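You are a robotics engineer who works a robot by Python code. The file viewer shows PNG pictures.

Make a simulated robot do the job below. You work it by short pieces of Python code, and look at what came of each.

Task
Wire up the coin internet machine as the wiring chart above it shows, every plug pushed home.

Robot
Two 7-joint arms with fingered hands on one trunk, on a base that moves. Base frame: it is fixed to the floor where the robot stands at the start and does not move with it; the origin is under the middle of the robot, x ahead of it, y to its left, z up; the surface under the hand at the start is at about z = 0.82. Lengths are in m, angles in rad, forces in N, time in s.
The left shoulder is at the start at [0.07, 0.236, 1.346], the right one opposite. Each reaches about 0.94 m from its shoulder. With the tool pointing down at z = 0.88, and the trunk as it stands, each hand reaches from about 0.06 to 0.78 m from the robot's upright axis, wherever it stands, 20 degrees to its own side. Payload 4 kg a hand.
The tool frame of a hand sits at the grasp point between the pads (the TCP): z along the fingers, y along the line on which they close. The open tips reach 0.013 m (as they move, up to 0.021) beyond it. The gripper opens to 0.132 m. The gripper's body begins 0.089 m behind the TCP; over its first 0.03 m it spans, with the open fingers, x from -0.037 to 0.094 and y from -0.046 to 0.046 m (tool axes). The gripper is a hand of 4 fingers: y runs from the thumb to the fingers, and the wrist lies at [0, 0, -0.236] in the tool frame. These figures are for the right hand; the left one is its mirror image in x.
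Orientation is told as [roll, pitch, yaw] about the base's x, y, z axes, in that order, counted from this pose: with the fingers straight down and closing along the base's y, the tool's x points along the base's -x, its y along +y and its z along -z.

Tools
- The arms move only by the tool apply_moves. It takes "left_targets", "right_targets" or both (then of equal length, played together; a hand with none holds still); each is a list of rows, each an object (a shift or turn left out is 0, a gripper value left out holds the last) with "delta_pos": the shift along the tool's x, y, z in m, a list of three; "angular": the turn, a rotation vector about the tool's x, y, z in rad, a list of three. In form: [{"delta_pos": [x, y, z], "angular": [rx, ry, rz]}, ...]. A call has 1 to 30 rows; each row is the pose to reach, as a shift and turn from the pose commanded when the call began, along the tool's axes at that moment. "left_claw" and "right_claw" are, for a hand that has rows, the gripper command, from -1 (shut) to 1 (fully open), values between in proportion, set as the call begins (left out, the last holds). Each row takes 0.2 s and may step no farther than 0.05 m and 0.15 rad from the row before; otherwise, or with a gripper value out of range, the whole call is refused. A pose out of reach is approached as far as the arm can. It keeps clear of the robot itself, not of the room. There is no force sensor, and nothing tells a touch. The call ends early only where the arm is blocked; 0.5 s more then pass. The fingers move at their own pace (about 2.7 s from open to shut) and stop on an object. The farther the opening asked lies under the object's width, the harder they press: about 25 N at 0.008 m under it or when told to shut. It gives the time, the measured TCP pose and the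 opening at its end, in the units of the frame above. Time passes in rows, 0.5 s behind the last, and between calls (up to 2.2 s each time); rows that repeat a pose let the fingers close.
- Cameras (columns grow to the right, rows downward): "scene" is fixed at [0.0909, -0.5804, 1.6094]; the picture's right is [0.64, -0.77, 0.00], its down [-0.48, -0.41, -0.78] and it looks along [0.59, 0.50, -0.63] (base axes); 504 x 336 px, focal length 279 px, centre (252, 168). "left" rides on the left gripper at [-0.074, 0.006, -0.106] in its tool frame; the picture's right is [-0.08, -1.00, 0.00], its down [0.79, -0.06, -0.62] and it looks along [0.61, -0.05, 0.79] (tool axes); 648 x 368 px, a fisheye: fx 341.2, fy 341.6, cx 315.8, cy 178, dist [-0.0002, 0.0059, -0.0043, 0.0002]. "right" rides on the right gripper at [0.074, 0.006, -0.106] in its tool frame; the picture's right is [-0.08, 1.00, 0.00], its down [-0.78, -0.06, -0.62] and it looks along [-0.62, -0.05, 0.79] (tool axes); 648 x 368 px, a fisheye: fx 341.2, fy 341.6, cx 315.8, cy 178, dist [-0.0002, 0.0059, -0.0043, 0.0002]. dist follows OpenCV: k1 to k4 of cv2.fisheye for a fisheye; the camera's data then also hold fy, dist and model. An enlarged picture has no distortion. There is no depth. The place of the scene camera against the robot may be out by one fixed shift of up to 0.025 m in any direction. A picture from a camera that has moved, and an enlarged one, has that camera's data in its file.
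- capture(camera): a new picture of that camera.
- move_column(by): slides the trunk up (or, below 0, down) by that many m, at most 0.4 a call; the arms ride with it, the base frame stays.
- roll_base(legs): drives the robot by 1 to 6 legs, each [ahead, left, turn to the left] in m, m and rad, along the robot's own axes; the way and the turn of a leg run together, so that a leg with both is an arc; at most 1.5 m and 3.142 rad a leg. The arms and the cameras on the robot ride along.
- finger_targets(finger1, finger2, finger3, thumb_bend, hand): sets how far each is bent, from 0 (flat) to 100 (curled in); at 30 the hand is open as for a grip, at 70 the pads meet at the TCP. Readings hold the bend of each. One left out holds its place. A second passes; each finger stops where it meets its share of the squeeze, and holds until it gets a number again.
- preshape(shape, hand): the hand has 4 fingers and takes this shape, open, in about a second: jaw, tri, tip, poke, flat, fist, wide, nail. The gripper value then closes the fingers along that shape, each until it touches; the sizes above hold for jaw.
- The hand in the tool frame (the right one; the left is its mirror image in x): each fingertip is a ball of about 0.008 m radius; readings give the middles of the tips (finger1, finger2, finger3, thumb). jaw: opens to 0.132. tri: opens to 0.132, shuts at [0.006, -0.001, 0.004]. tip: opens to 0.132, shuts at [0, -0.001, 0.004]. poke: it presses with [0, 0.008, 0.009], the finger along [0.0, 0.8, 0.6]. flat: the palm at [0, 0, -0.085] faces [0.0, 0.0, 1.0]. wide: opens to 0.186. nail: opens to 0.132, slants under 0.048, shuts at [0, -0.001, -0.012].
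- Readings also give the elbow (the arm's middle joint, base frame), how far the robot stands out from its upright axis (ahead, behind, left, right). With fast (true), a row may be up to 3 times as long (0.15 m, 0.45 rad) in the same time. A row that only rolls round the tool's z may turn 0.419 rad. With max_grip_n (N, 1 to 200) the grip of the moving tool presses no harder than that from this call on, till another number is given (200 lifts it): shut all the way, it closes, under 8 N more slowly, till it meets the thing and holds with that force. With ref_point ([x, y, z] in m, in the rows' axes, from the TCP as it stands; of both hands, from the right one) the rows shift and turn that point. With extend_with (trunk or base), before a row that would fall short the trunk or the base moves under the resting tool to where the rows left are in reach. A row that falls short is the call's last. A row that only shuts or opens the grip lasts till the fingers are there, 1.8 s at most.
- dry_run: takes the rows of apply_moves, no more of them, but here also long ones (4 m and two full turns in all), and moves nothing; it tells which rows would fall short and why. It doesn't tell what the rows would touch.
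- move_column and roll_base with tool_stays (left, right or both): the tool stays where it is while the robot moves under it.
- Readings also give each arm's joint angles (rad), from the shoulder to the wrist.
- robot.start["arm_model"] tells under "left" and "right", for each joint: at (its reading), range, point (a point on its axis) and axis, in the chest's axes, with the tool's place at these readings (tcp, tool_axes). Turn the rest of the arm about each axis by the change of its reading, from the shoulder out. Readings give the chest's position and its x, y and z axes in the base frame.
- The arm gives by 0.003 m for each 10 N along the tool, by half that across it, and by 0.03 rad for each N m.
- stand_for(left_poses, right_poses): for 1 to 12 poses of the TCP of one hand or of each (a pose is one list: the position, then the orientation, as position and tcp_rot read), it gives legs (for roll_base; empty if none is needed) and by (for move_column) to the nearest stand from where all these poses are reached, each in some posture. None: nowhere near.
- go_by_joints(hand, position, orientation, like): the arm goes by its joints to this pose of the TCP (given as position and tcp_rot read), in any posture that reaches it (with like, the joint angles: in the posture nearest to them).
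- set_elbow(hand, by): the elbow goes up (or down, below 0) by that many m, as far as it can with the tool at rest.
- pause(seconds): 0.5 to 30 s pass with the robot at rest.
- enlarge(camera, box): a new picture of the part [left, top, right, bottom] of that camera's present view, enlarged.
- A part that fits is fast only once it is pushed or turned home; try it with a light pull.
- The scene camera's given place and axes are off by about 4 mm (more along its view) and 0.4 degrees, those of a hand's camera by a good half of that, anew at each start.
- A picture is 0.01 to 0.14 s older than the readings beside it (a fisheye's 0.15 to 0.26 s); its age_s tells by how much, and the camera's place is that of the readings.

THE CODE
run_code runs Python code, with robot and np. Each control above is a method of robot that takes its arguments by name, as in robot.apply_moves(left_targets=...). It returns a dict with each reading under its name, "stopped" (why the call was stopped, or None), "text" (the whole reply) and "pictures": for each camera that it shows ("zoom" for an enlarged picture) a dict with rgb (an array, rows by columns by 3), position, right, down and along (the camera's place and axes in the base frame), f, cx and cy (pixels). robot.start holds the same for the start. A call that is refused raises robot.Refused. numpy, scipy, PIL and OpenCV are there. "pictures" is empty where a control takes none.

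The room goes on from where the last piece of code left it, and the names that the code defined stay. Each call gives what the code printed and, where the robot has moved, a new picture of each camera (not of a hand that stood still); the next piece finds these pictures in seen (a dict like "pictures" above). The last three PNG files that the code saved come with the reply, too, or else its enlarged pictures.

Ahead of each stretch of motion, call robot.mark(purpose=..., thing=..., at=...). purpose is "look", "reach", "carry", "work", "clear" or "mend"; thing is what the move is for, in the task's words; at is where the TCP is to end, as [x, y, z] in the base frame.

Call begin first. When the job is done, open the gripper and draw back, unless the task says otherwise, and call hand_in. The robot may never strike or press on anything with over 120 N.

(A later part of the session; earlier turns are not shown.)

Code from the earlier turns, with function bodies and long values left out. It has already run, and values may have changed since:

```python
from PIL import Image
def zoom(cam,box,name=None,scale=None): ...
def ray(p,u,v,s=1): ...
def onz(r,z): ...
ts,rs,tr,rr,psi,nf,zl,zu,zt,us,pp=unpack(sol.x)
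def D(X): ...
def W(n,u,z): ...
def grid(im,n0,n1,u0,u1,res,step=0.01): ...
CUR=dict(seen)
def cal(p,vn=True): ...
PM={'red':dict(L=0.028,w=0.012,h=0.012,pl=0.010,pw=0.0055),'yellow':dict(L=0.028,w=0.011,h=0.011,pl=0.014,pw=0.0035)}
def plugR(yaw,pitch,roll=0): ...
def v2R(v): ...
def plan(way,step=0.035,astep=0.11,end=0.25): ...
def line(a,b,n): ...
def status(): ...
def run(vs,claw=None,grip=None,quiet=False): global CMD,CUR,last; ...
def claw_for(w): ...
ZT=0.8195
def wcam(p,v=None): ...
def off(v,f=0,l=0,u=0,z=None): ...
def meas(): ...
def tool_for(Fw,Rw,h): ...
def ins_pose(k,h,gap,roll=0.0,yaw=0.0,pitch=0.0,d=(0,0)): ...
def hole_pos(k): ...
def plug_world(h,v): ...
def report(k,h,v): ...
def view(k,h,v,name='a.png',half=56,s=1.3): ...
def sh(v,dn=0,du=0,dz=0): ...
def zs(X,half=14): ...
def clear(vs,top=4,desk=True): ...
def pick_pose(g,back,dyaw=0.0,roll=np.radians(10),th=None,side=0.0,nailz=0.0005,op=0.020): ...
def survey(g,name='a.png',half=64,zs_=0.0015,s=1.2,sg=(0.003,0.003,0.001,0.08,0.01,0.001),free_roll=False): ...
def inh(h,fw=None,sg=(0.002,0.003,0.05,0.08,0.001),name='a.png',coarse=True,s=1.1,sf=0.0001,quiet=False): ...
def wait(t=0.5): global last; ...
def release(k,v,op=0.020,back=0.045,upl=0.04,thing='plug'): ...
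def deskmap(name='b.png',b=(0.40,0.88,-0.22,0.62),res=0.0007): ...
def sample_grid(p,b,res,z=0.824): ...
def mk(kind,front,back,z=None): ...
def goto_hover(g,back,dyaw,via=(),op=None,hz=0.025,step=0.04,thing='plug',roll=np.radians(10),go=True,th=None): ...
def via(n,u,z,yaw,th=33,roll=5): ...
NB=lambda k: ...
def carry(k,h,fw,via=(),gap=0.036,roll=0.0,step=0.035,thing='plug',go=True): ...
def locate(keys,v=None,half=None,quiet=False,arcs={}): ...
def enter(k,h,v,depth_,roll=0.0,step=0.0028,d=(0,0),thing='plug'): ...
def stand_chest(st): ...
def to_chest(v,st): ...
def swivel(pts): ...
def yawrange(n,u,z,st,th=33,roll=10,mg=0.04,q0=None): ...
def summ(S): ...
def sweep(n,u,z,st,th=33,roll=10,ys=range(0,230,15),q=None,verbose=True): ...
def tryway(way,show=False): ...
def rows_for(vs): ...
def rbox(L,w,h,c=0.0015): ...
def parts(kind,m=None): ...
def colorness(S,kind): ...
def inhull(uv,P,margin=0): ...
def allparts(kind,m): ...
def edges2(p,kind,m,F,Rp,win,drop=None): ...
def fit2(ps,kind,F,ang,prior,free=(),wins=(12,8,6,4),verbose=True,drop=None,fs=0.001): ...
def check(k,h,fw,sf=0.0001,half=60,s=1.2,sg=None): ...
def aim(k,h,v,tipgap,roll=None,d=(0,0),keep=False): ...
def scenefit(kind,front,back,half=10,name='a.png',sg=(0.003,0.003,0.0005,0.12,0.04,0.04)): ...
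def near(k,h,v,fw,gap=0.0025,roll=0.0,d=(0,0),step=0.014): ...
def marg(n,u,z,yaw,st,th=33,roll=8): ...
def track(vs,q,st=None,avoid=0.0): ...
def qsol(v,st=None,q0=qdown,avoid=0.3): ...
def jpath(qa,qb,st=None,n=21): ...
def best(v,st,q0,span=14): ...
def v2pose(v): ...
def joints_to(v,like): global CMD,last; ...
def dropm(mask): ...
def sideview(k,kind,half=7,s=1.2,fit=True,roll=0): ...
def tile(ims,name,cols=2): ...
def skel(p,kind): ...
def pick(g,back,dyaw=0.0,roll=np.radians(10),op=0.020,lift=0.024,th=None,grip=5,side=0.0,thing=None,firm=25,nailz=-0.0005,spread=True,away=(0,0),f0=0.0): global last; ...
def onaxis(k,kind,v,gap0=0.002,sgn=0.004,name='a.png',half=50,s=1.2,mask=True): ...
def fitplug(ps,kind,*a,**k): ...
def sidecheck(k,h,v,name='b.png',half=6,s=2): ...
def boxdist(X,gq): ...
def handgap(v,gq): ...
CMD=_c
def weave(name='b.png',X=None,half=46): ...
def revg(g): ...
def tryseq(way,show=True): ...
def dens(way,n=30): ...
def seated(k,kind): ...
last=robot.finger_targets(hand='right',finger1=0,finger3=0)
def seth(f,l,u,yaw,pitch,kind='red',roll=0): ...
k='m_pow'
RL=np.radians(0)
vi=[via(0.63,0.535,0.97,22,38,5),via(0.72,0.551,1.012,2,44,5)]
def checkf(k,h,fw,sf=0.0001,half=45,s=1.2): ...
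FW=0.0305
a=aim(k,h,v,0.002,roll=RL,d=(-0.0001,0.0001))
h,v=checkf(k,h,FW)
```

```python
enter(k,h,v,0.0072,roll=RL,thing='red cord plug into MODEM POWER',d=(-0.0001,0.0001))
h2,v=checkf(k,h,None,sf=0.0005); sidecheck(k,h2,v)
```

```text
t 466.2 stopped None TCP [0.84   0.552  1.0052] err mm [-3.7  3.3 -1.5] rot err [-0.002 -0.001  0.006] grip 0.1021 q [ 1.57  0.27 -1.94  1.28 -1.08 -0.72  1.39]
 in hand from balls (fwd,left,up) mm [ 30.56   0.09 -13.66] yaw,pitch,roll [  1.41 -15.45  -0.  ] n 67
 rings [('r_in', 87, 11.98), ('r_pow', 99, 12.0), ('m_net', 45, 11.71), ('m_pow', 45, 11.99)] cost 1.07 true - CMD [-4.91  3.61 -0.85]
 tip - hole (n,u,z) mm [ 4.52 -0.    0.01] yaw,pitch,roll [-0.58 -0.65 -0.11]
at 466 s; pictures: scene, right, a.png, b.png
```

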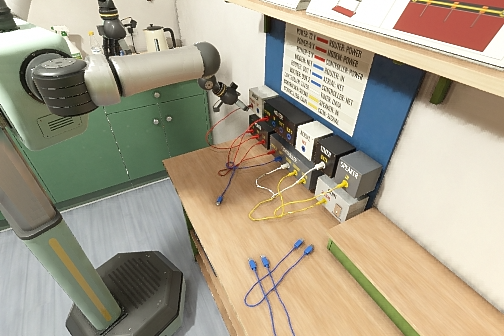

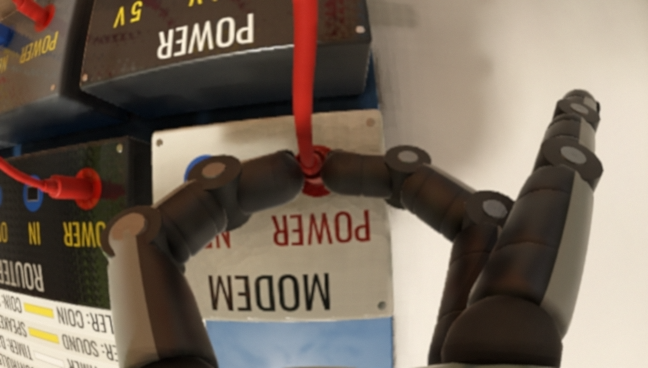

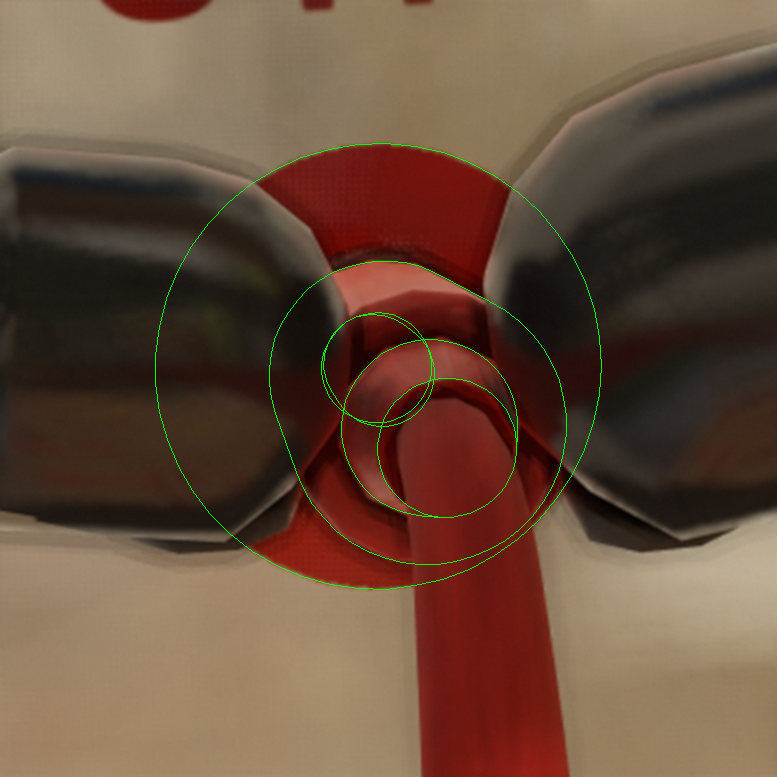

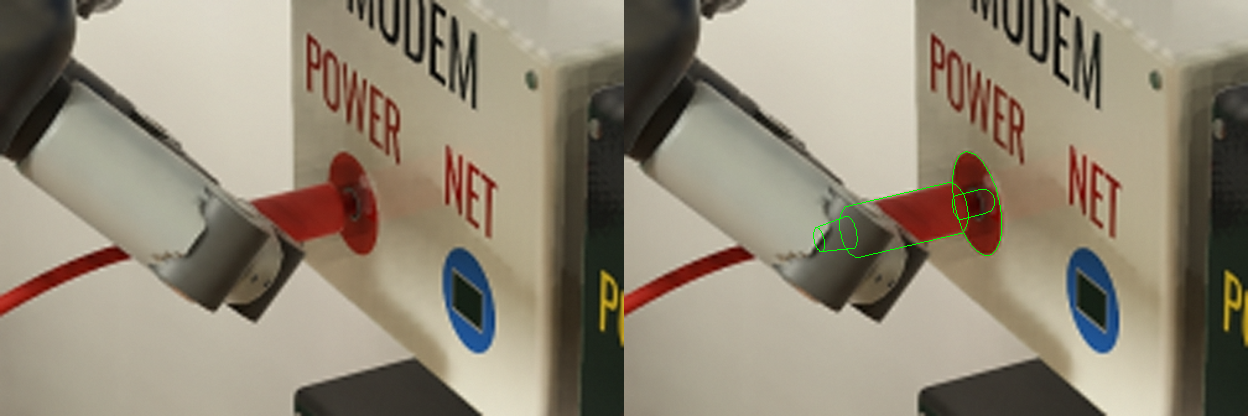

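```python
def push_home(k,h,v,extra=0.0012,kc=1.0,thing='plug'):
    g=plug_world(h,v); gap=-D(g['F']-hole_pos(k))[0]; tail=D(g['F']-g['R'][:,0]*0.024-hole_pos(k))-D(g['F']+g['R'][:,0]*0.006-hole_pos(k))
    b=CMD.copy(); c=sh(b,0.0005,-kc*tail[1],-kc*tail[2]); e=sh(c,gap+extra-0.0005)
    robot.mark(purpose='work',thing=thing,at=e[:3].tolist())
    run([c]+line(c,e,max(1,int(np.ceil((gap+extra)/0.0022)))),quiet=True); wait()
push_home(k,h2,v,extra=0.0018,thing='red cord plug home in MODEM POWER')
h3,v=checkf(k,h2,None,sf=0.0007)
a1,a2=sideview(k,'red',half=4); b1,b2=sideview('r_pow','red',half=4); tile([a1,a2,b1,b2],'b.png')
```

```text
t 468.1 stopped None TCP [0.8451 0.5516 1.0058] err mm [-5.4  3.2 -0.6] rot err [-0.002 -0.001  0.006] grip 0.1034 q [ 1.57  0.27 -1.94  1.25 -1.06 -0.71  1.36]
 in hand from balls (fwd,left,up) mm [ 30.37  -0.29 -13.53] yaw,pitch,roll [ -0.38 -14.68  -0.  ] n 68
 rings [('r_in', 93, 12.1), ('r_pow', 99, 12.11), ('m_net', 47, 12.04), ('m_pow', 42, 12.08)] cost 0.37 true - CMD [-5.46  4.24 -0.67]
 tip - hole (n,u,z) mm [10.52 -0.31  0.04] yaw,pitch,roll [-2.27  0.1   0.39]
m_pow ring (96, np.float64(12.11), array([ 0. , -0.4, -0.1])) front - hole [ 0.57  0.21 -0.  ] [-0.1 -0.1 -0. ] 53
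r_pow ring (95, np.float64(12.13), array([-0. , -0.5, -0.1])) front - hole [0.54 0.23 0.03] [-0.4 -0.3 -0. ] 70
at 468 s; pictures: scene, right, a.png, b.png
```

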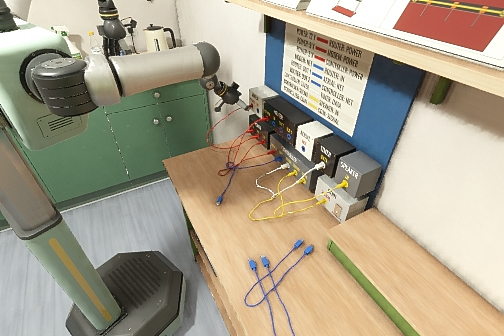

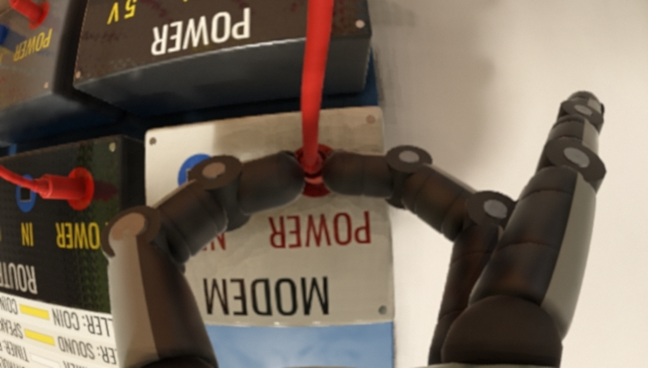

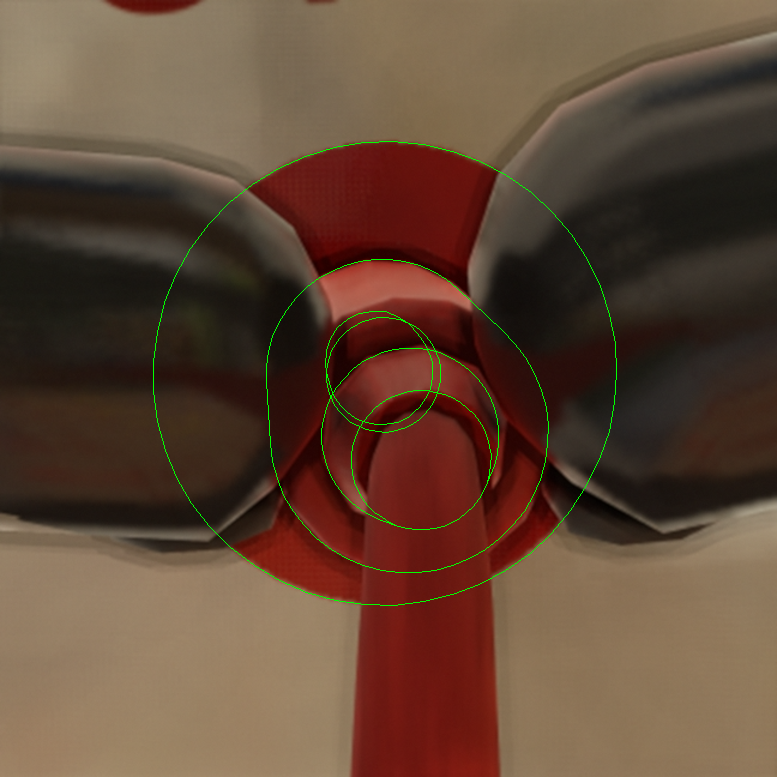

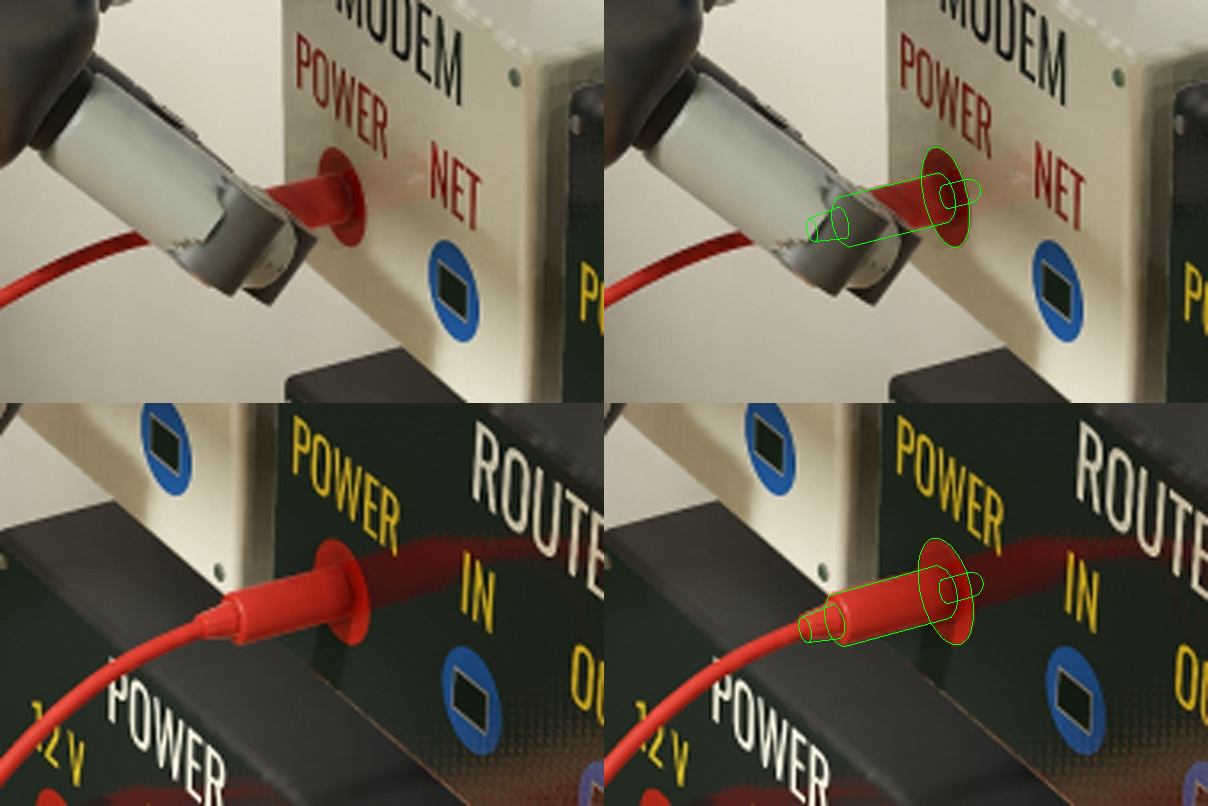

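```python
b=(0.40,0.85,-0.40,0.10); res_=0.0005
out=np.nan_to_num(sample_grid(cal(robot.capture(camera='scene')['pictures']['scene']),b,res_))
for bx in ([230,230,356,314],[230,252,356,336],[235,245,298,287],[235,280,319,336]):
    a_=sample_grid(cal(zoom('scene',bx)),b,res_); out=np.where(np.isnan(a_),out,a_)
grid(out.astype(np.uint8),*b,res_,0.05).save('a.png')
p2=zoom('scene',[240,264,294,300]); Image.fromarray(p2['rgb']).resize((1260,840),Image.LANCZOS).save('b.png')
gB=mk('blue',(0.7,0),(0.68,0))
for rl,dy,th in ((8,3,33),(5,3,33),(5,-3,33),(8,3,38),(5,0,38),(8,3,28)):
    gp=pick_pose(gB,0.028,np.radians(dy),np.radians(rl),np.radians(th),nailz=-0.0005,op=0.021); R_=v2R(gp)
    h0=dict(kind='blue',Ft=R_.T@(gB['F']-gp[:3]),Rt=R_.T@gB['R'],m=dict(PM['blue']))
    v_=ins_pose('r_in',h0,0.0); a_=handgap(v_,seated('out1','blue')); b_=handgap(v_,seated('r_pow','red')); c_=handgap(v_,seated('r_pow','blue'))
    print(rl,dy,th,'thumb/blue',a_['ttip'],'finger/red',b_['f2tip'],'finger/blue',c_['f2tip']); clear([v_],2)
```

```text
8 3 33 thumb/blue -3.4 finger/red 9.5 finger/blue 8.3
 clear mm [('f3tip', 'MODEM', 7.6), ('f3tip', 'ROUTER', 10.3)]
5 3 33 thumb/blue -2.4 finger/red 7.3 finger/blue 6.1
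 clear mm [('f3tip', 'MODEM', 7.3), ('f3tip', 'ROUTER', 11.3)]
5 -3 33 thumb/blue 0.9 finger/red 5.2 finger/blue 3.8
 clear mm [('f3tip', 'MODEM', -1.4), ('f3tip', 'ROUTER', 4.1)]
8 3 38 thumb/blue -2.8 finger/red 9.4 finger/blue 8.3
 clear mm [('f3tip', 'MODEM', 9.3), ('f3tip', 'ROUTER', 11.6)]
5 0 38 thumb/blue -0.2 finger/red 6.0 finger/blue 4.8
 clear mm [('f3tip', 'MODEM', 4.1), ('f3tip', 'ROUTER', 8.4)]
8 3 28 thumb/blue -3.8 finger/red 9.5 finger/blue 8.3
 clear mm [('f3tip', 'MODEM', 6.0), ('f3tip', 'ROUTER', 9.1)]
at 468 s; pictures: a.png, b.png
```

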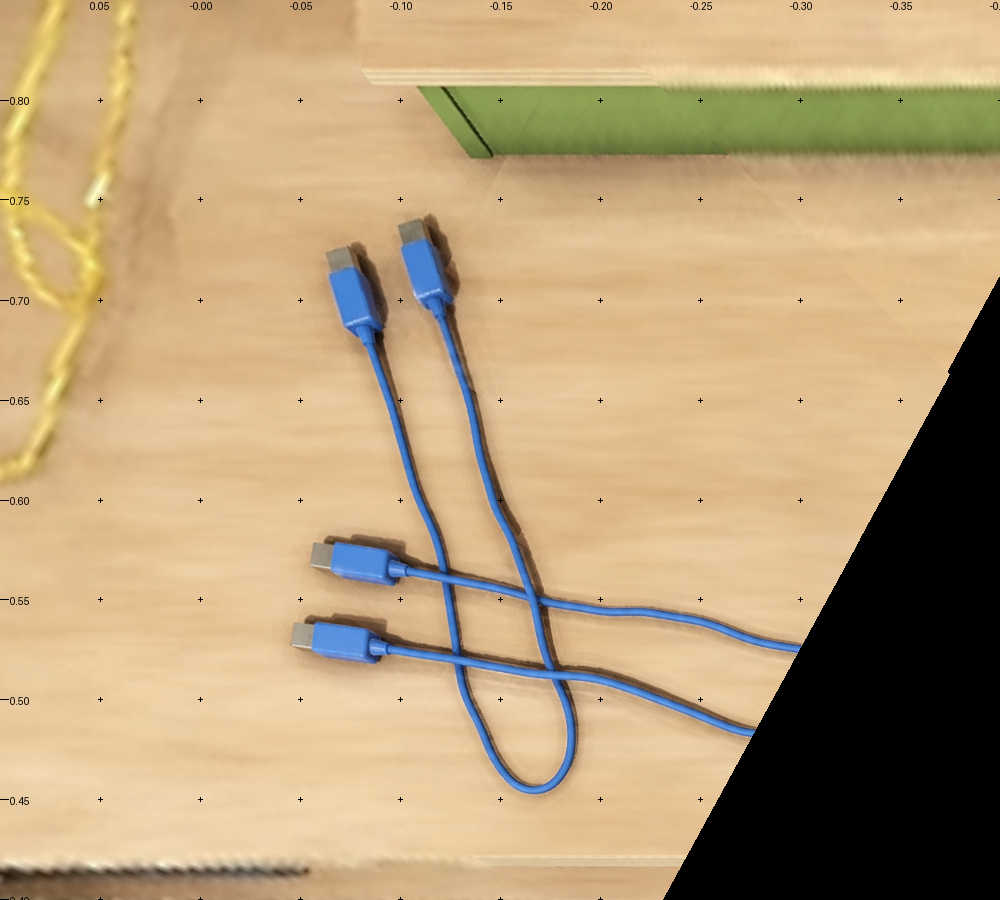

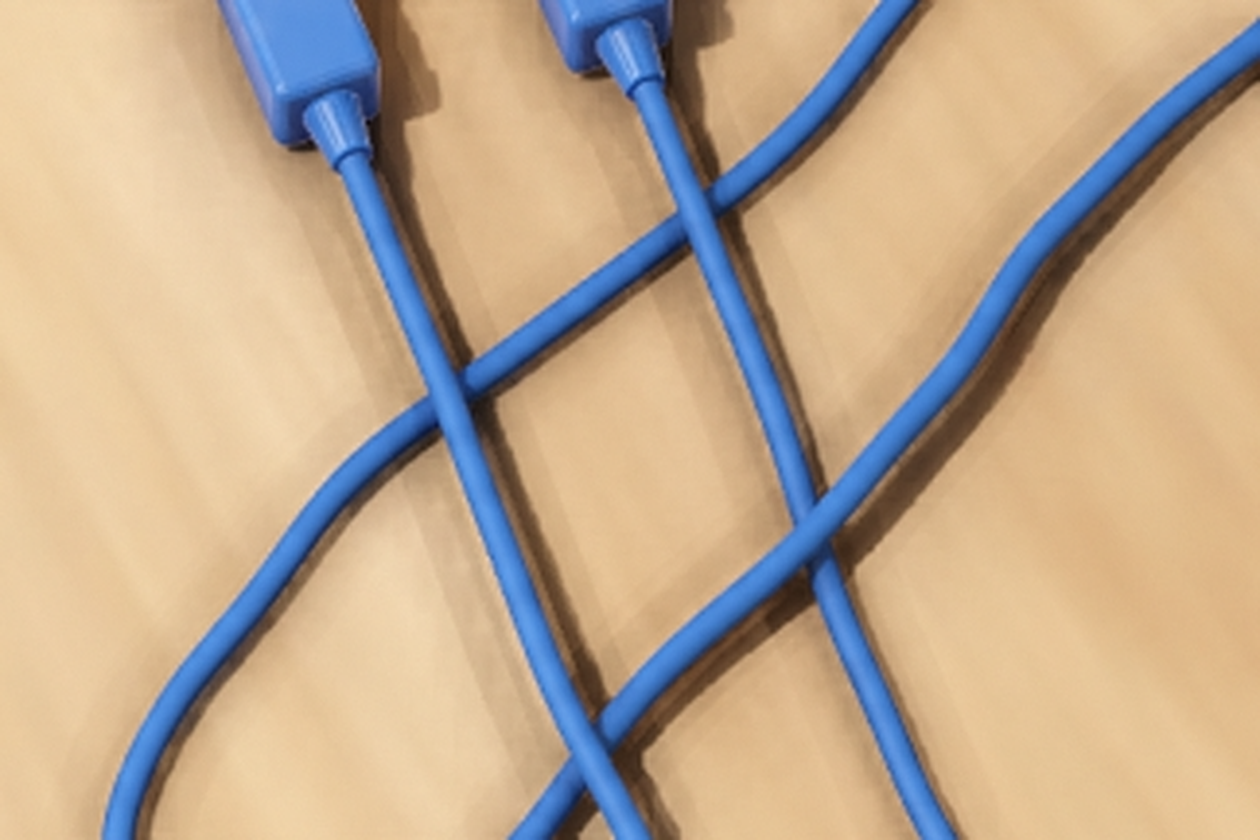

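```python
gB2=scenefit('blue',(0.729,-0.108),(0.70,-0.116),name='a.png')
gB1=scenefit('blue',(0.716,-0.072),(0.686,-0.081),name=None)
gA1=scenefit('blue',(0.571,-0.067),(0.566,-0.096),name='b.png')
gA2=scenefit('blue',(0.530,-0.057),(0.526,-0.087),name=None)
for rl in (8,11,14):
    for dy in (0,5):
        gp=pick_pose(gB2,0.026,np.radians(dy),np.radians(rl),nailz=-0.0005,op=0.021); print(rl,dy,handgap(gp,gB1)); clear([gp])
gp=pick_pose(gB2,0.026,0,np.radians(11))
vi=[via(0.70,0.53,1.07,0,38,5),via(0.66,0.20,1.04,8,33,8),via(0.675,-0.09,0.92,14,33,11)]
un=[via(0.70,-0.10,0.89,20,33,11),via(0.66,0.0,0.91,50,33,11),via(0.60,0.06,0.87,70,33,11),via(0.565,0.12,0.825,80,33,11)]
tryseq(dens([sh(CMD,-0.045,0,0.035)]+vi+[off(gp,u=0.04),gp]+un)); clear(plan(vi+[gp]+un))
```

```text
blue F [ 0.7253 -0.1107  0.826 ] yaw,pitch,roll deg [17.41  0.16  0.32] {} sd [0.37 0.15 0.5 ] [0.35 0.89 0.9 ] n [131] cost 2.5
blue F [ 0.7115 -0.075   0.826 ] yaw,pitch,roll deg [17.48  0.1  -0.07] {} sd [0.37 0.18 0.5 ] [0.39 0.9  1.04] n [129] cost 2.6
blue F [ 0.5695 -0.0701  0.8261] yaw,pitch,roll deg [80.84 -1.76  1.07] {} sd [0.28 0.22 0.5 ] [0.34 0.82 0.86] n [140] cost 2.6
blue F [ 0.53   -0.0605  0.8259] yaw,pitch,roll deg [81.78 -2.19  0.96] {} sd [0.26 0.24 0.5 ] [0.3  0.83 0.97] n [142] cost 2.7
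8 0 {'ttip': np.float64(42.4), 'tdip': np.float64(58.6), 'f2tip': np.float64(-1.2), 'f2dip': np.float64(1.2), 'f1tip': np.float64(37.5)}
 clear mm [('tdip', 'desk', 3.9), ('f1tip', 'desk', 6.5), ('f2dip', 'desk', 14.1), ('f1dip', 'desk', 16.5)]
8 5 {'ttip': np.float64(43.1), 'tdip': np.float64(59.6), 'f2tip': np.float64(-0.8), 'f2dip': np.float64(1.8), 'f1tip': np.float64(39.1)}
 clear mm [('tdip', 'desk', 3.9), ('f1tip', 'desk', 6.5), ('f2dip', 'desk', 14.1), ('f1dip', 'desk', 16.5)]
11 0 {'ttip': np.float64(42.6), 'tdip': np.float64(59.0), 'f2tip': np.float64(1.0), 'f2dip': np.float64(3.8), 'f1tip': np.float64(38.4)}
 clear mm [('tdip', 'desk', 2.5), ('f1tip', 'desk', 12.4), ('f2dip', 'desk', 16.7), ('tpip', 'desk', 21.2)]
11 5 {'ttip': np.float64(43.3), 'tdip': np.float64(60.0), 'f2tip': np.float64(1.5), 'f2dip': np.float64(4.3), 'f1tip': np.float64(40.0)}
 clear mm [('tdip', 'desk', 2.5), ('f1tip', 'desk', 12.4), ('f2dip', 'desk', 16.7), ('tpip', 'desk', 21.2)]
14 0 {'ttip': np.float64(42.8), 'tdip': np.float64(59.3), 'f2tip': np.float64(3.2), 'f2dip': np.float64(6.3), 'f1tip': np.float64(39.5)}
 clear mm [('tdip', 'desk', 1.1), ('f1tip', 'desk', 18.4), ('tpip', 'desk', 18.7), ('f2dip', 'desk', 19.2)]
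14 5 {'ttip': np.float64(43.5), 'tdip': np.float64(60.3), 'f2tip': np.float64(3.7), 'f2dip': np.float64(6.7), 'f1tip': np.float64(41.1)}
 clear mm [('tdip', 'desk', 1.1), ('f1tip', 'desk', 18.4), ('tpip', 'desk', 18.7), ('f2dip', 'desk', 19.2)]
OK
 clear mm [('tdip', 'desk', 3.4), ('f1tip', 'desk', 13.3), ('f2dip', 'desk', 17.6), ('tpip', 'desk', 22.1)]
at 468 s; pictures: scene, a.png, b.png
```

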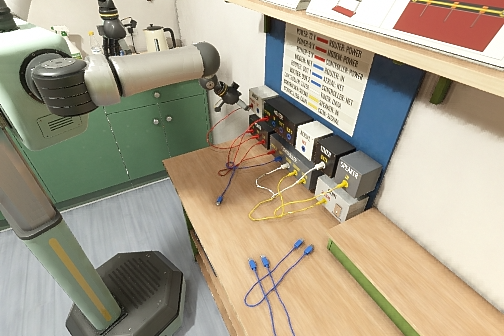

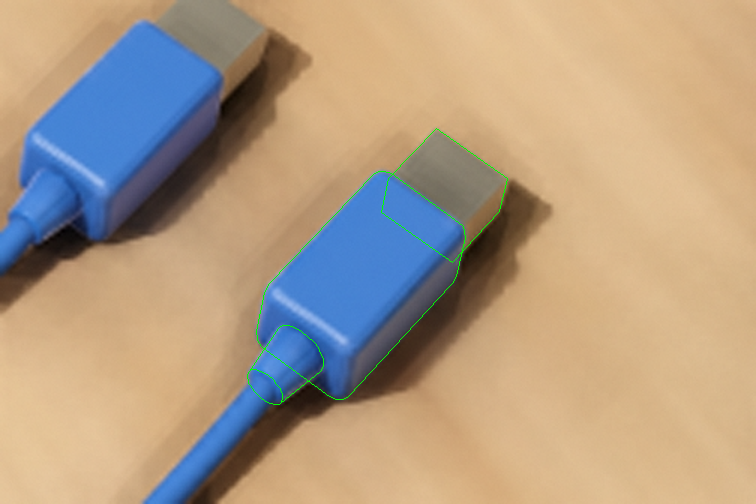

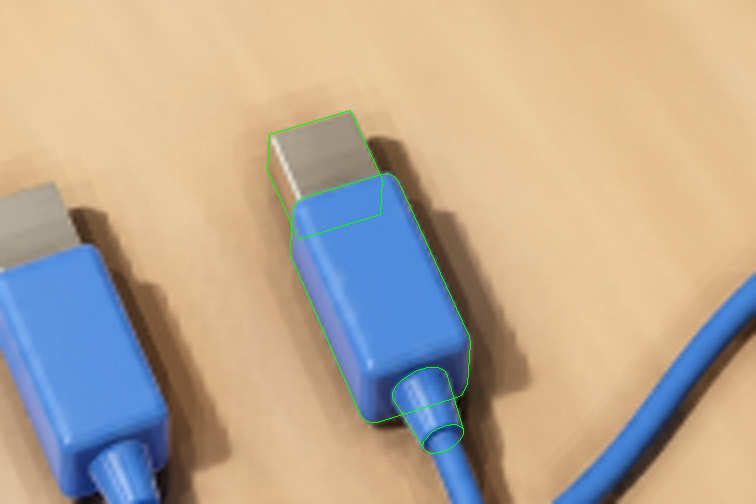

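```python
release(k,v,0.019,thing='red cord plug in MODEM POWER')
RLp=np.radians(12)
ok=goto_hover(gB2,0.026,np.radians(3),via=[via(0.70,0.50,1.07,0,38,5),via(0.66,0.20,1.04,8,33,8),via(0.675,-0.085,0.925,16,33,11)],op=0.021,thing='blue cord plug, to unlink the two loose blue cords',roll=RLp)
g=survey(gB2,half=54,sg=(.003,.003,.001,.05,.02,.02))
a1,a2=sideview('m_pow','red'); tile([a1,a2],'b.png')
```

```text
t 470.5 stopped None TCP [0.7994 0.5537 1.0469] err mm [-1.   1.7  1. ] rot err [-0.002 -0.     0.002] grip 0.0193 q [ 1.62  0.29 -1.85  1.44 -1.3  -0.76  1.56]
 clear mm [('tdip', 'desk', 3.0), ('f1tip', 'desk', 15.3), ('f2dip', 'desk', 18.4), ('tpip', 'desk', 21.2)]
t 476.7 stopped None TCP [ 0.7061 -0.1163  0.8484] err mm [ 1.2 -0.1 -1.8] rot err [ 0.     0.002 -0.001] grip 0.0204 q [ 1.39  1.47 -2.57  1.04  0.26  0.61  0.33]
blue F [ 0.7238 -0.1109  0.8264] yaw,pitch,roll deg [17.46 -0.46 -0.02] {} sd [0.24 0.03 0.11] [0.09 0.19 0.25] n [298] cost 7.7
 from balls [ 25.3   1.  -32.3] yaw rel -2.9
m_pow ring (93, np.float64(12.07), array([ 0. , -0.4, -0.1])) front - hole [0.22 0.11 0.03] [-0.4 -0.6 -0. ] 66
at 477 s; pictures: scene, right, a.png, b.png
```

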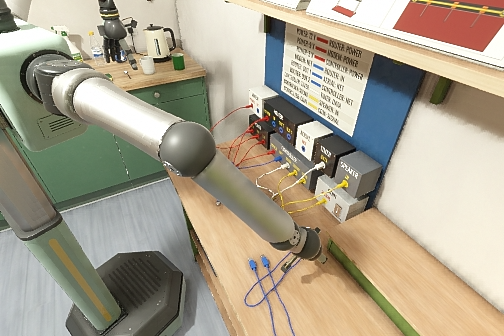

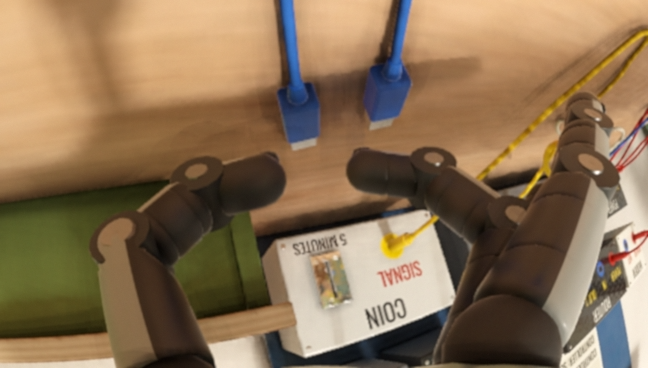

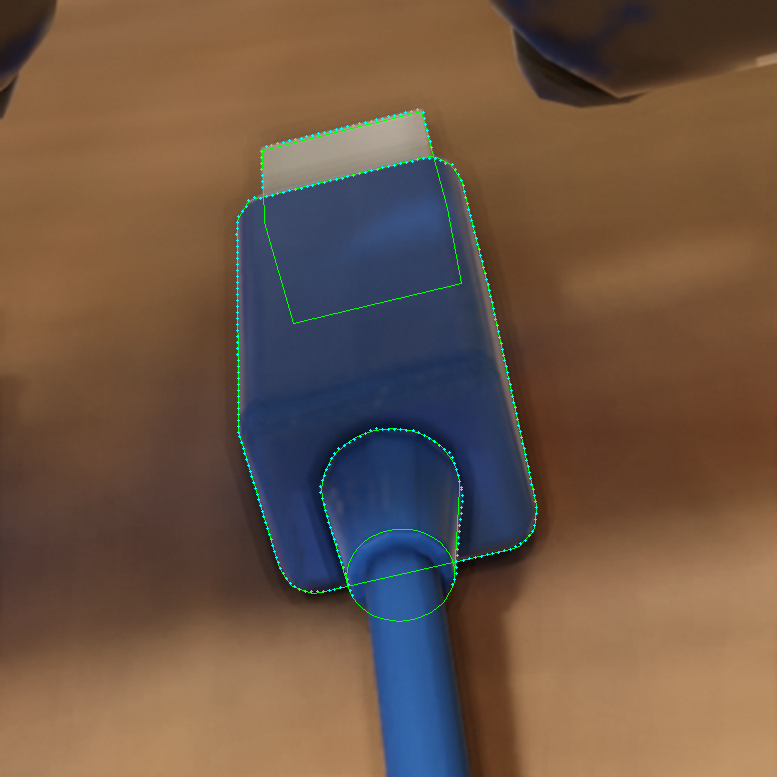

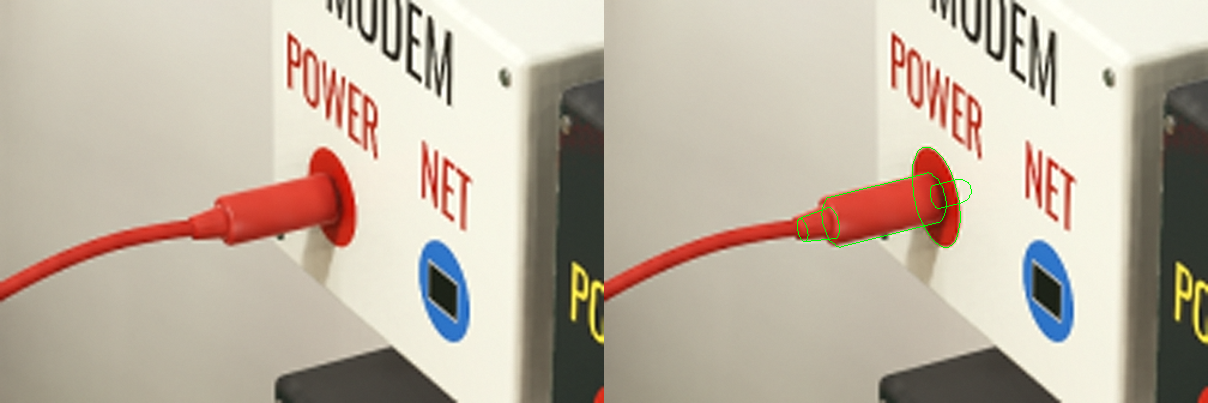

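```python
h=pick(g,0.0245,np.radians(2),roll=RLp,op=0.021,thing='blue cord plug, around the crossing plug',spread=False,lift=0.03)
h=inh(h,None,sg=(.002,.003,.08,.12,.1),sf=.002)
un=[via(0.695,-0.085,0.895,28,33,12),via(0.66,-0.005,0.915,50,33,12),via(0.60,0.065,0.885,70,33,12)]
if len(h['E'][0])>60 and tryseq(dens(un)):
    robot.mark(purpose='carry',thing='blue cord plug, around the crossing plug',at=W(0.565,0.12,0.825).tolist())
    run(plan(un,step=0.025),quiet=True); wait()
    deskmap('b.png',b=(0.40,0.80,-0.28,0.28),res=0.0005)
```

```text
clear mm [('tdip', 'desk', 2.1), ('f1tip', 'desk', 14.4), ('f2dip', 'desk', 17.5)]
 down err [0.8 0.4 0.9] shut err [1.3 1.  0.1] grip 0.0115 [19.0, 72.0, 21.0, 56.0]
 firm 0.0083 [[0.0004, 0.0124, -0.0108], [0.0, -0.0146, -0.0121]]
t 482.6 stopped None TCP [ 0.7062 -0.1159  0.8609] err mm [ 1.2  0.1 -0.2] rot err [0.001 0.006 0.006] grip 0.0083 q [ 1.27  1.55 -2.28  1.1   0.03  0.61  0.16]
[[0.0236, 0.0779, 0.0028], [0.0004, 0.0124, -0.0108], [-0.0227, 0.0794, 0.0028], [0.0, -0.0146, -0.0121]] [26.0, 73.0, 26.0, 89.0]
 in hand from balls (fwd,left,up) mm [26.79 -0.5  -7.16] yaw,pitch,roll [-1.65  1.01 -5.58] n 209
OK
t 485.9 stopped None TCP [0.6008 0.0664 0.8867] err mm [0.8 1.4 1.7] rot err [0.001 0.009 0.006] grip 0.0083 q [ 1.23  1.63 -1.9   1.53 -0.68  0.62 -0.8 ]
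at 486 s; pictures: scene, right, a.png, b.png
```

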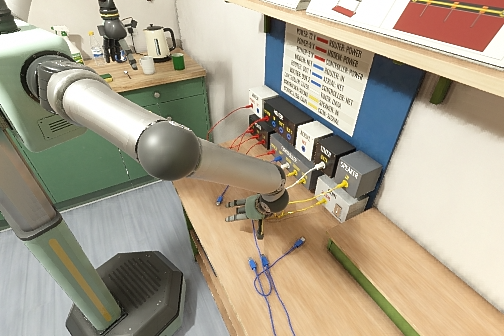

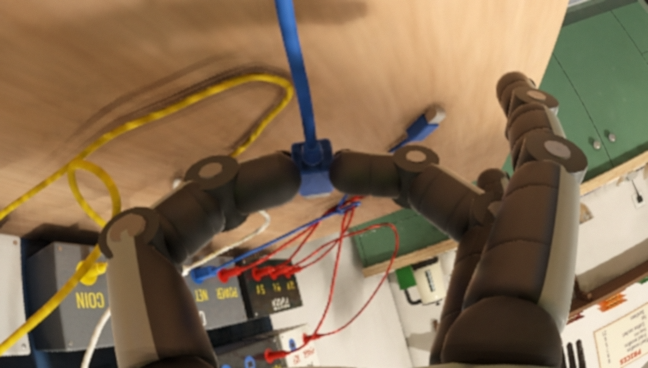

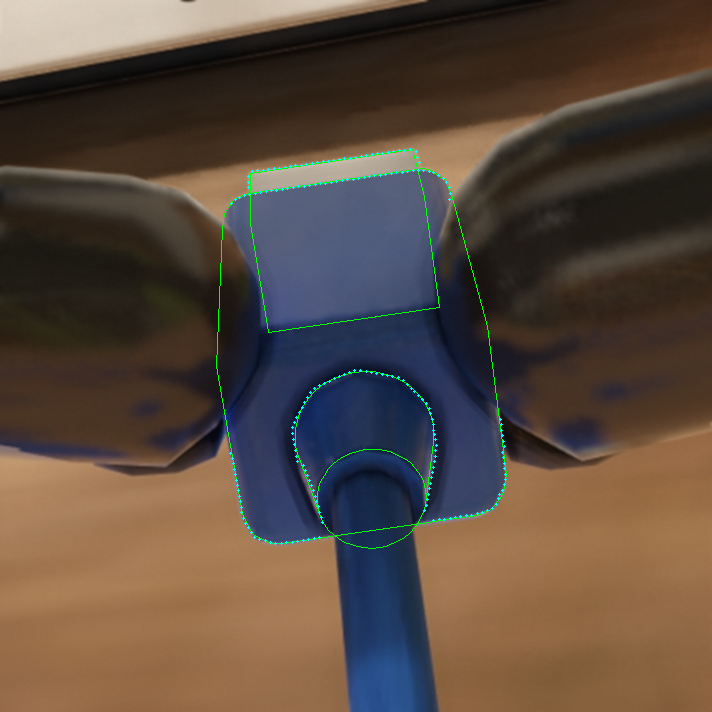

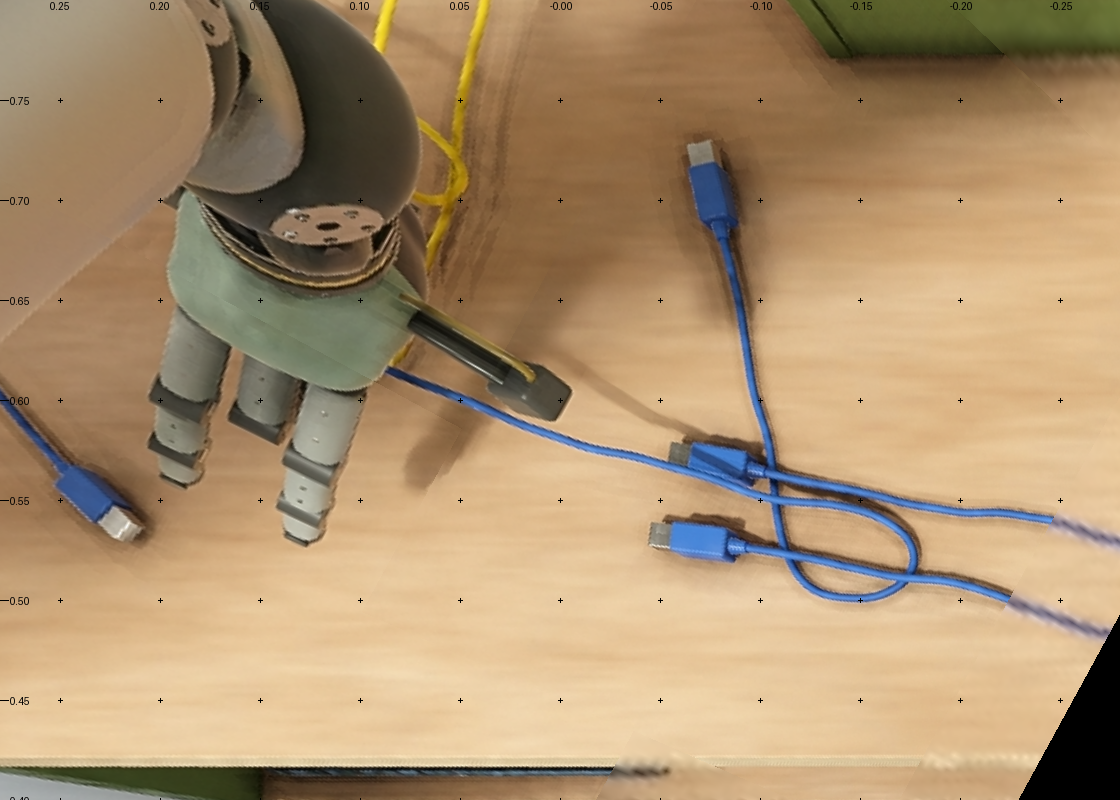

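```python
pc=wcam(CUR['right'],meas())
for uv in ((290,88),(255,77),(200,98),(130,127),(270,118),(240,150),(425,122)): print(uv,D(onz(ray(pc,*uv),ZT+0.003)).round(3))
h=inh(h,None,sg=(.002,.003,.08,.12,.1),sf=.002,name=None)
def lay_pose(h,n,u,yaw,dz=0.0005):
    return tool_for(W(n,u,ZT+PM[h['kind']]['h']/2+dz),plugR(psi+np.radians(yaw),0,0),h)
SD=lay_pose(h,0.545,0.125,88); print(D(SD[:3]),np.degrees(SD[3:]-[psi,0,0])); clear([SD])
tryseq(dens([off(SD,u=0.02),SD]))
```

```text
(290, 88) [0.616 0.107 0.822]
(255, 77) [0.625 0.084 0.822]
(200, 98) [0.657 0.076 0.822]
(130, 127) [0.703 0.064 0.822]
(270, 118) [0.64  0.126 0.822]
(240, 150) [0.678 0.146 0.822]
(425, 122) [0.547 0.233 0.822]
 in hand from balls (fwd,left,up) mm [26.78 -0.58 -7.16] yaw,pitch,roll [-1.88  1.16 -5.5 ] n 208
[0.5438 0.1044 0.8245] [89.8887 32.0238  5.5395]
 clear mm [('f1tip', 'desk', 3.8), ('tdip', 'desk', 7.0), ('f2dip', 'desk', 13.9), ('f1dip', 'desk', 14.6)]
OK
at 486 s; pictures: scene, 1599_zoom.png
```

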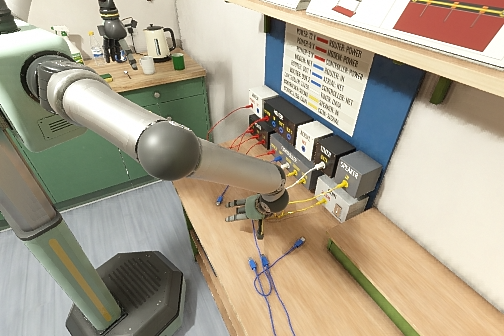

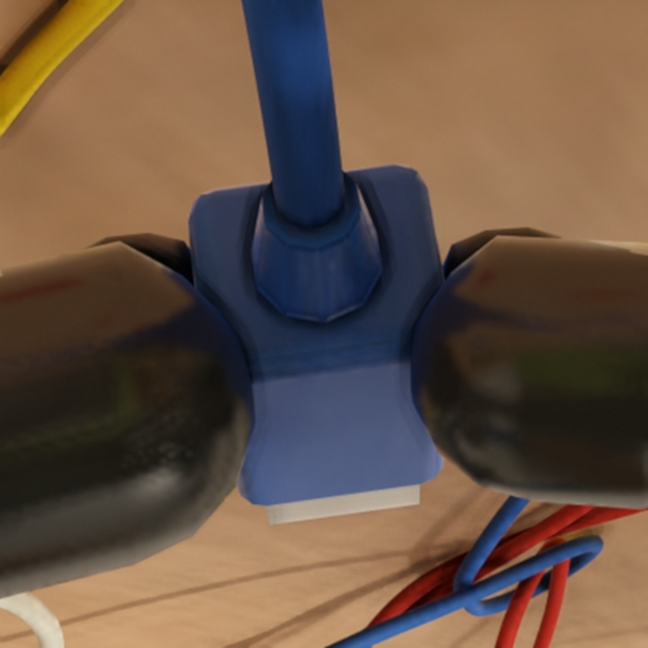

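```python
SD=tool_for(W(0.548,0.125,ZT+0.0065+0.0012),plugR(psi+np.radians(87),0,np.radians(7)),h); print(D(SD[:3]),np.degrees(SD[3:]-[psi,0,0])); clear([SD])
R_=v2R(SD); print('f1 over desk',(SD[:3]+R_@np.array(last['right_fingertips'][0]))[2]-0.008-ZT,'thumb nail',(SD[:3]+R_@np.array([0.004,-(0.021/2+0.005),0]))[2]-ZT)
robot.mark(purpose='carry',thing='blue cord plug: lay it down unlinked',at=SD[:3].tolist())
run(plan([off(SD,u=0.022,f=-0.008,l=-0.006),off(SD,u=0.008),SD],step=0.016),quiet=True); status()
robot.mark(purpose='clear',thing='blue cord plug laid down',at=off(SD,u=0.04)[:3].tolist())
run([SD,SD],claw=claw_for(0.021),grip=25,quiet=True)
run(plan([off(SD,u=0.014),off(SD,u=0.04,f=-0.015)],step=0.016),quiet=True); wait()
deskmap('b.png',b=(0.42,0.76,-0.28,0.2),res=0.0004)
```

```text
[0.5462 0.1045 0.8252] [88.9258 32.2596 12.5357]
 clear mm [('tdip', 'desk', 2.7), ('f1tip', 'desk', 16.5), ('f2dip', 'desk', 18.9), ('tpip', 'desk', 21.0)]
f1 over desk 4.45318958176566e-05 thumb nail 0.00029590637198084746
t 487.9 stopped None TCP [0.5471 0.1056 0.8248] err mm [ 1.   1.1 -0.4] rot err [0.001 0.001 0.   ] grip 0.0077 q [ 1.1   1.48 -1.93  1.52 -0.67  0.59 -1.04]
t 492.3 stopped None TCP [0.5454 0.0892 0.8645] err mm [-0.5 -0.3 -0.7] rot err [0.002 0.    0.   ] grip 0.0219 q [ 1.16  1.57 -1.87  1.57 -0.82  0.6  -1.1 ]
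at 492 s; pictures: scene, right, b.png
```

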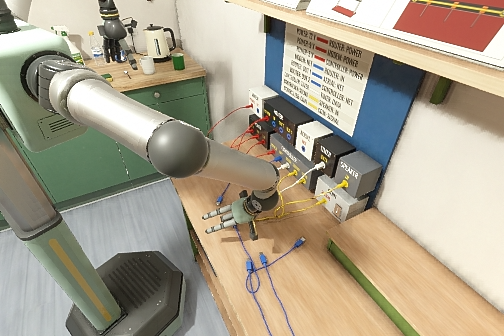

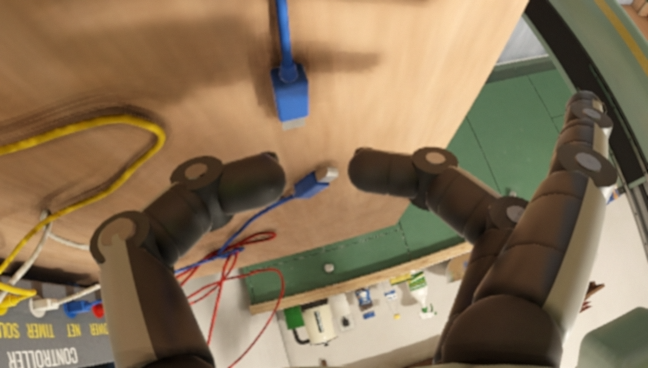

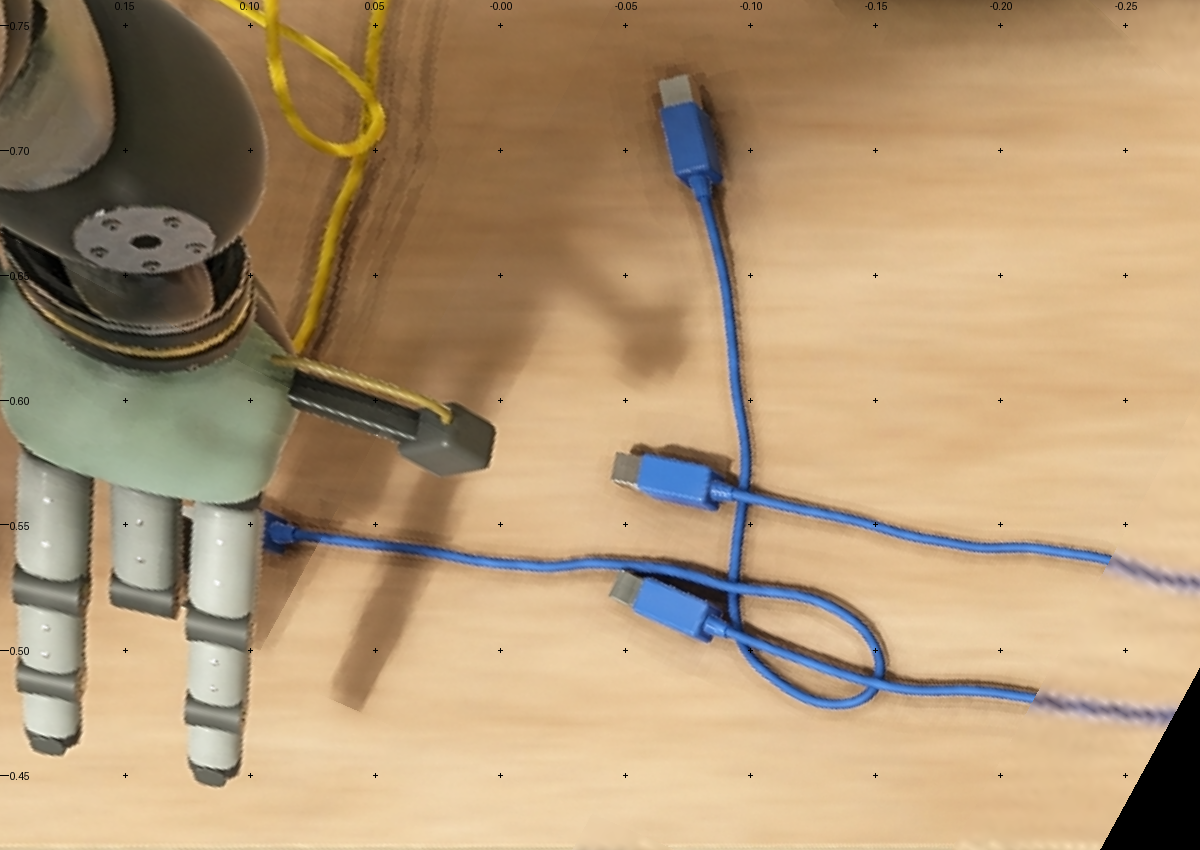

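```python
p2=zs(W(0.53,-0.10,0.822),14); Image.fromarray(p2['rgb']).resize((1260,840),Image.LANCZOS).save('b.png')
gA1=scenefit('blue',(0.569,-0.058),(0.564,-0.086),name=None)
gA2=scenefit('blue',(0.521,-0.057),(0.510,-0.083),name=None)
RLp=np.radians(7.5)
gp=pick_pose(gA1,0.028,np.radians(3),RLp,nailz=-0.0005,op=0.021); print(handgap(gp,gA2))
R_=v2R(gp); h0=dict(kind='blue',Ft=R_.T@(gA1['F']-gp[:3]),Rt=R_.T@gA1['R'],m=dict(PM['blue']))
vc=[via(0.575,-0.07,0.93,70,33,7),via(0.66,0.06,1.03,30,33,7),via(0.75,0.15,1.025,5,33,7)]
tryseq(dens([off(gp,u=0.045),gp]+vc+[ins_pose('aerial',h0,0.03),ins_pose('aerial',h0,-0.007)])); clear([ins_pose('aerial',h0,0.0)])
```

```text
blue F [ 0.5694 -0.0602  0.8261] yaw,pitch,roll deg [77.92 -0.29  0.98] {} sd [0.29 0.23 0.5 ] [0.32 0.83 1.  ] n [136] cost 2.2
blue F [ 0.521  -0.0598  0.826 ] yaw,pitch,roll deg [67.05 -0.61 -0.02] {} sd [0.26 0.24 0.5 ] [0.26 0.84 0.75] n [140] cost 3.4
{'ttip': np.float64(54.3), 'tdip': np.float64(71.0), 'f2tip': np.float64(3.9), 'f2dip': np.float64(3.9), 'f1tip': np.float64(26.2)}
OK
 clear mm [('f3tip', 'ROUTER', 6.9), ('f3dip', 'ROUTER', 13.0), ('ttip', 'AERIAL', 19.2), ('tdip', 'AERIAL', 20.4)]
at 492 s; pictures: scene, b.png
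```

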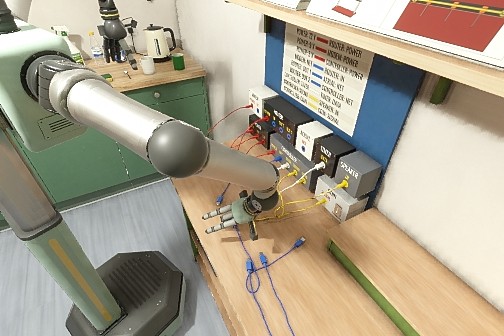

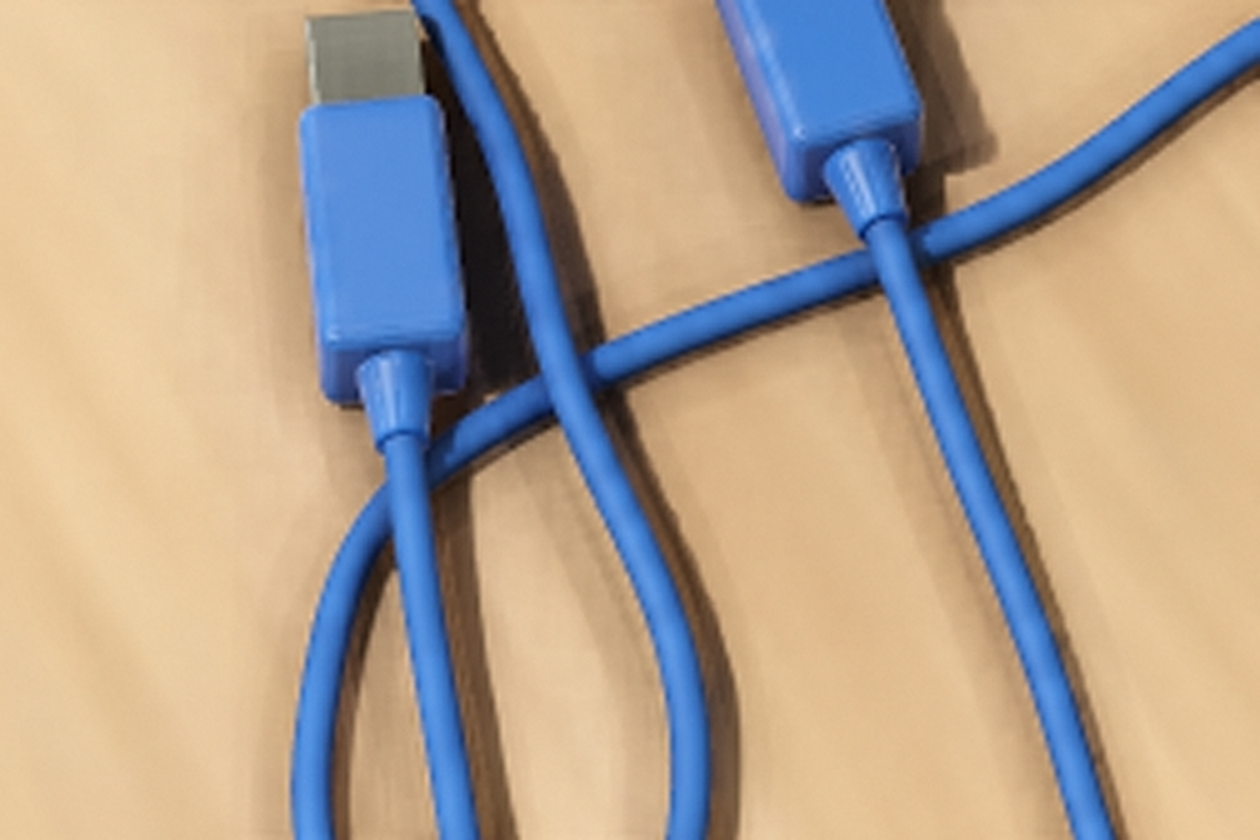

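```python
ok=goto_hover(gA1,0.028,np.radians(3),via=[via(0.555,0.0,0.878,85,33,9)],op=0.021,thing='blue cord plug for AERIAL NET',roll=RLp)
g=survey(gA1,half=54,sg=(.003,.003,.001,.05,.02,.02))
```

```text
clear mm [('tdip', 'desk', 5.1), ('f1tip', 'desk', 6.4), ('f2dip', 'desk', 14.6), ('f1dip', 'desk', 16.5)]
t 494.8 stopped None TCP [ 0.5648 -0.0821  0.8496] err mm [0.9 0.5 0.5] rot err [-0.002  0.006  0.001] grip 0.0219 q [ 0.95  1.52 -1.9   1.04 -0.64  0.99 -1.26]
blue F [ 0.5691 -0.0606  0.8264] yaw,pitch,roll deg [77.96 -0.1  -0.08] {} sd [0.1  0.18 0.1 ] [0.09 0.15 0.25] n [294] cost 7.4
 from balls [ 28.4   0.4 -32.4] yaw rel -2.9
at 495 s; pictures: scene, right, a.png
```

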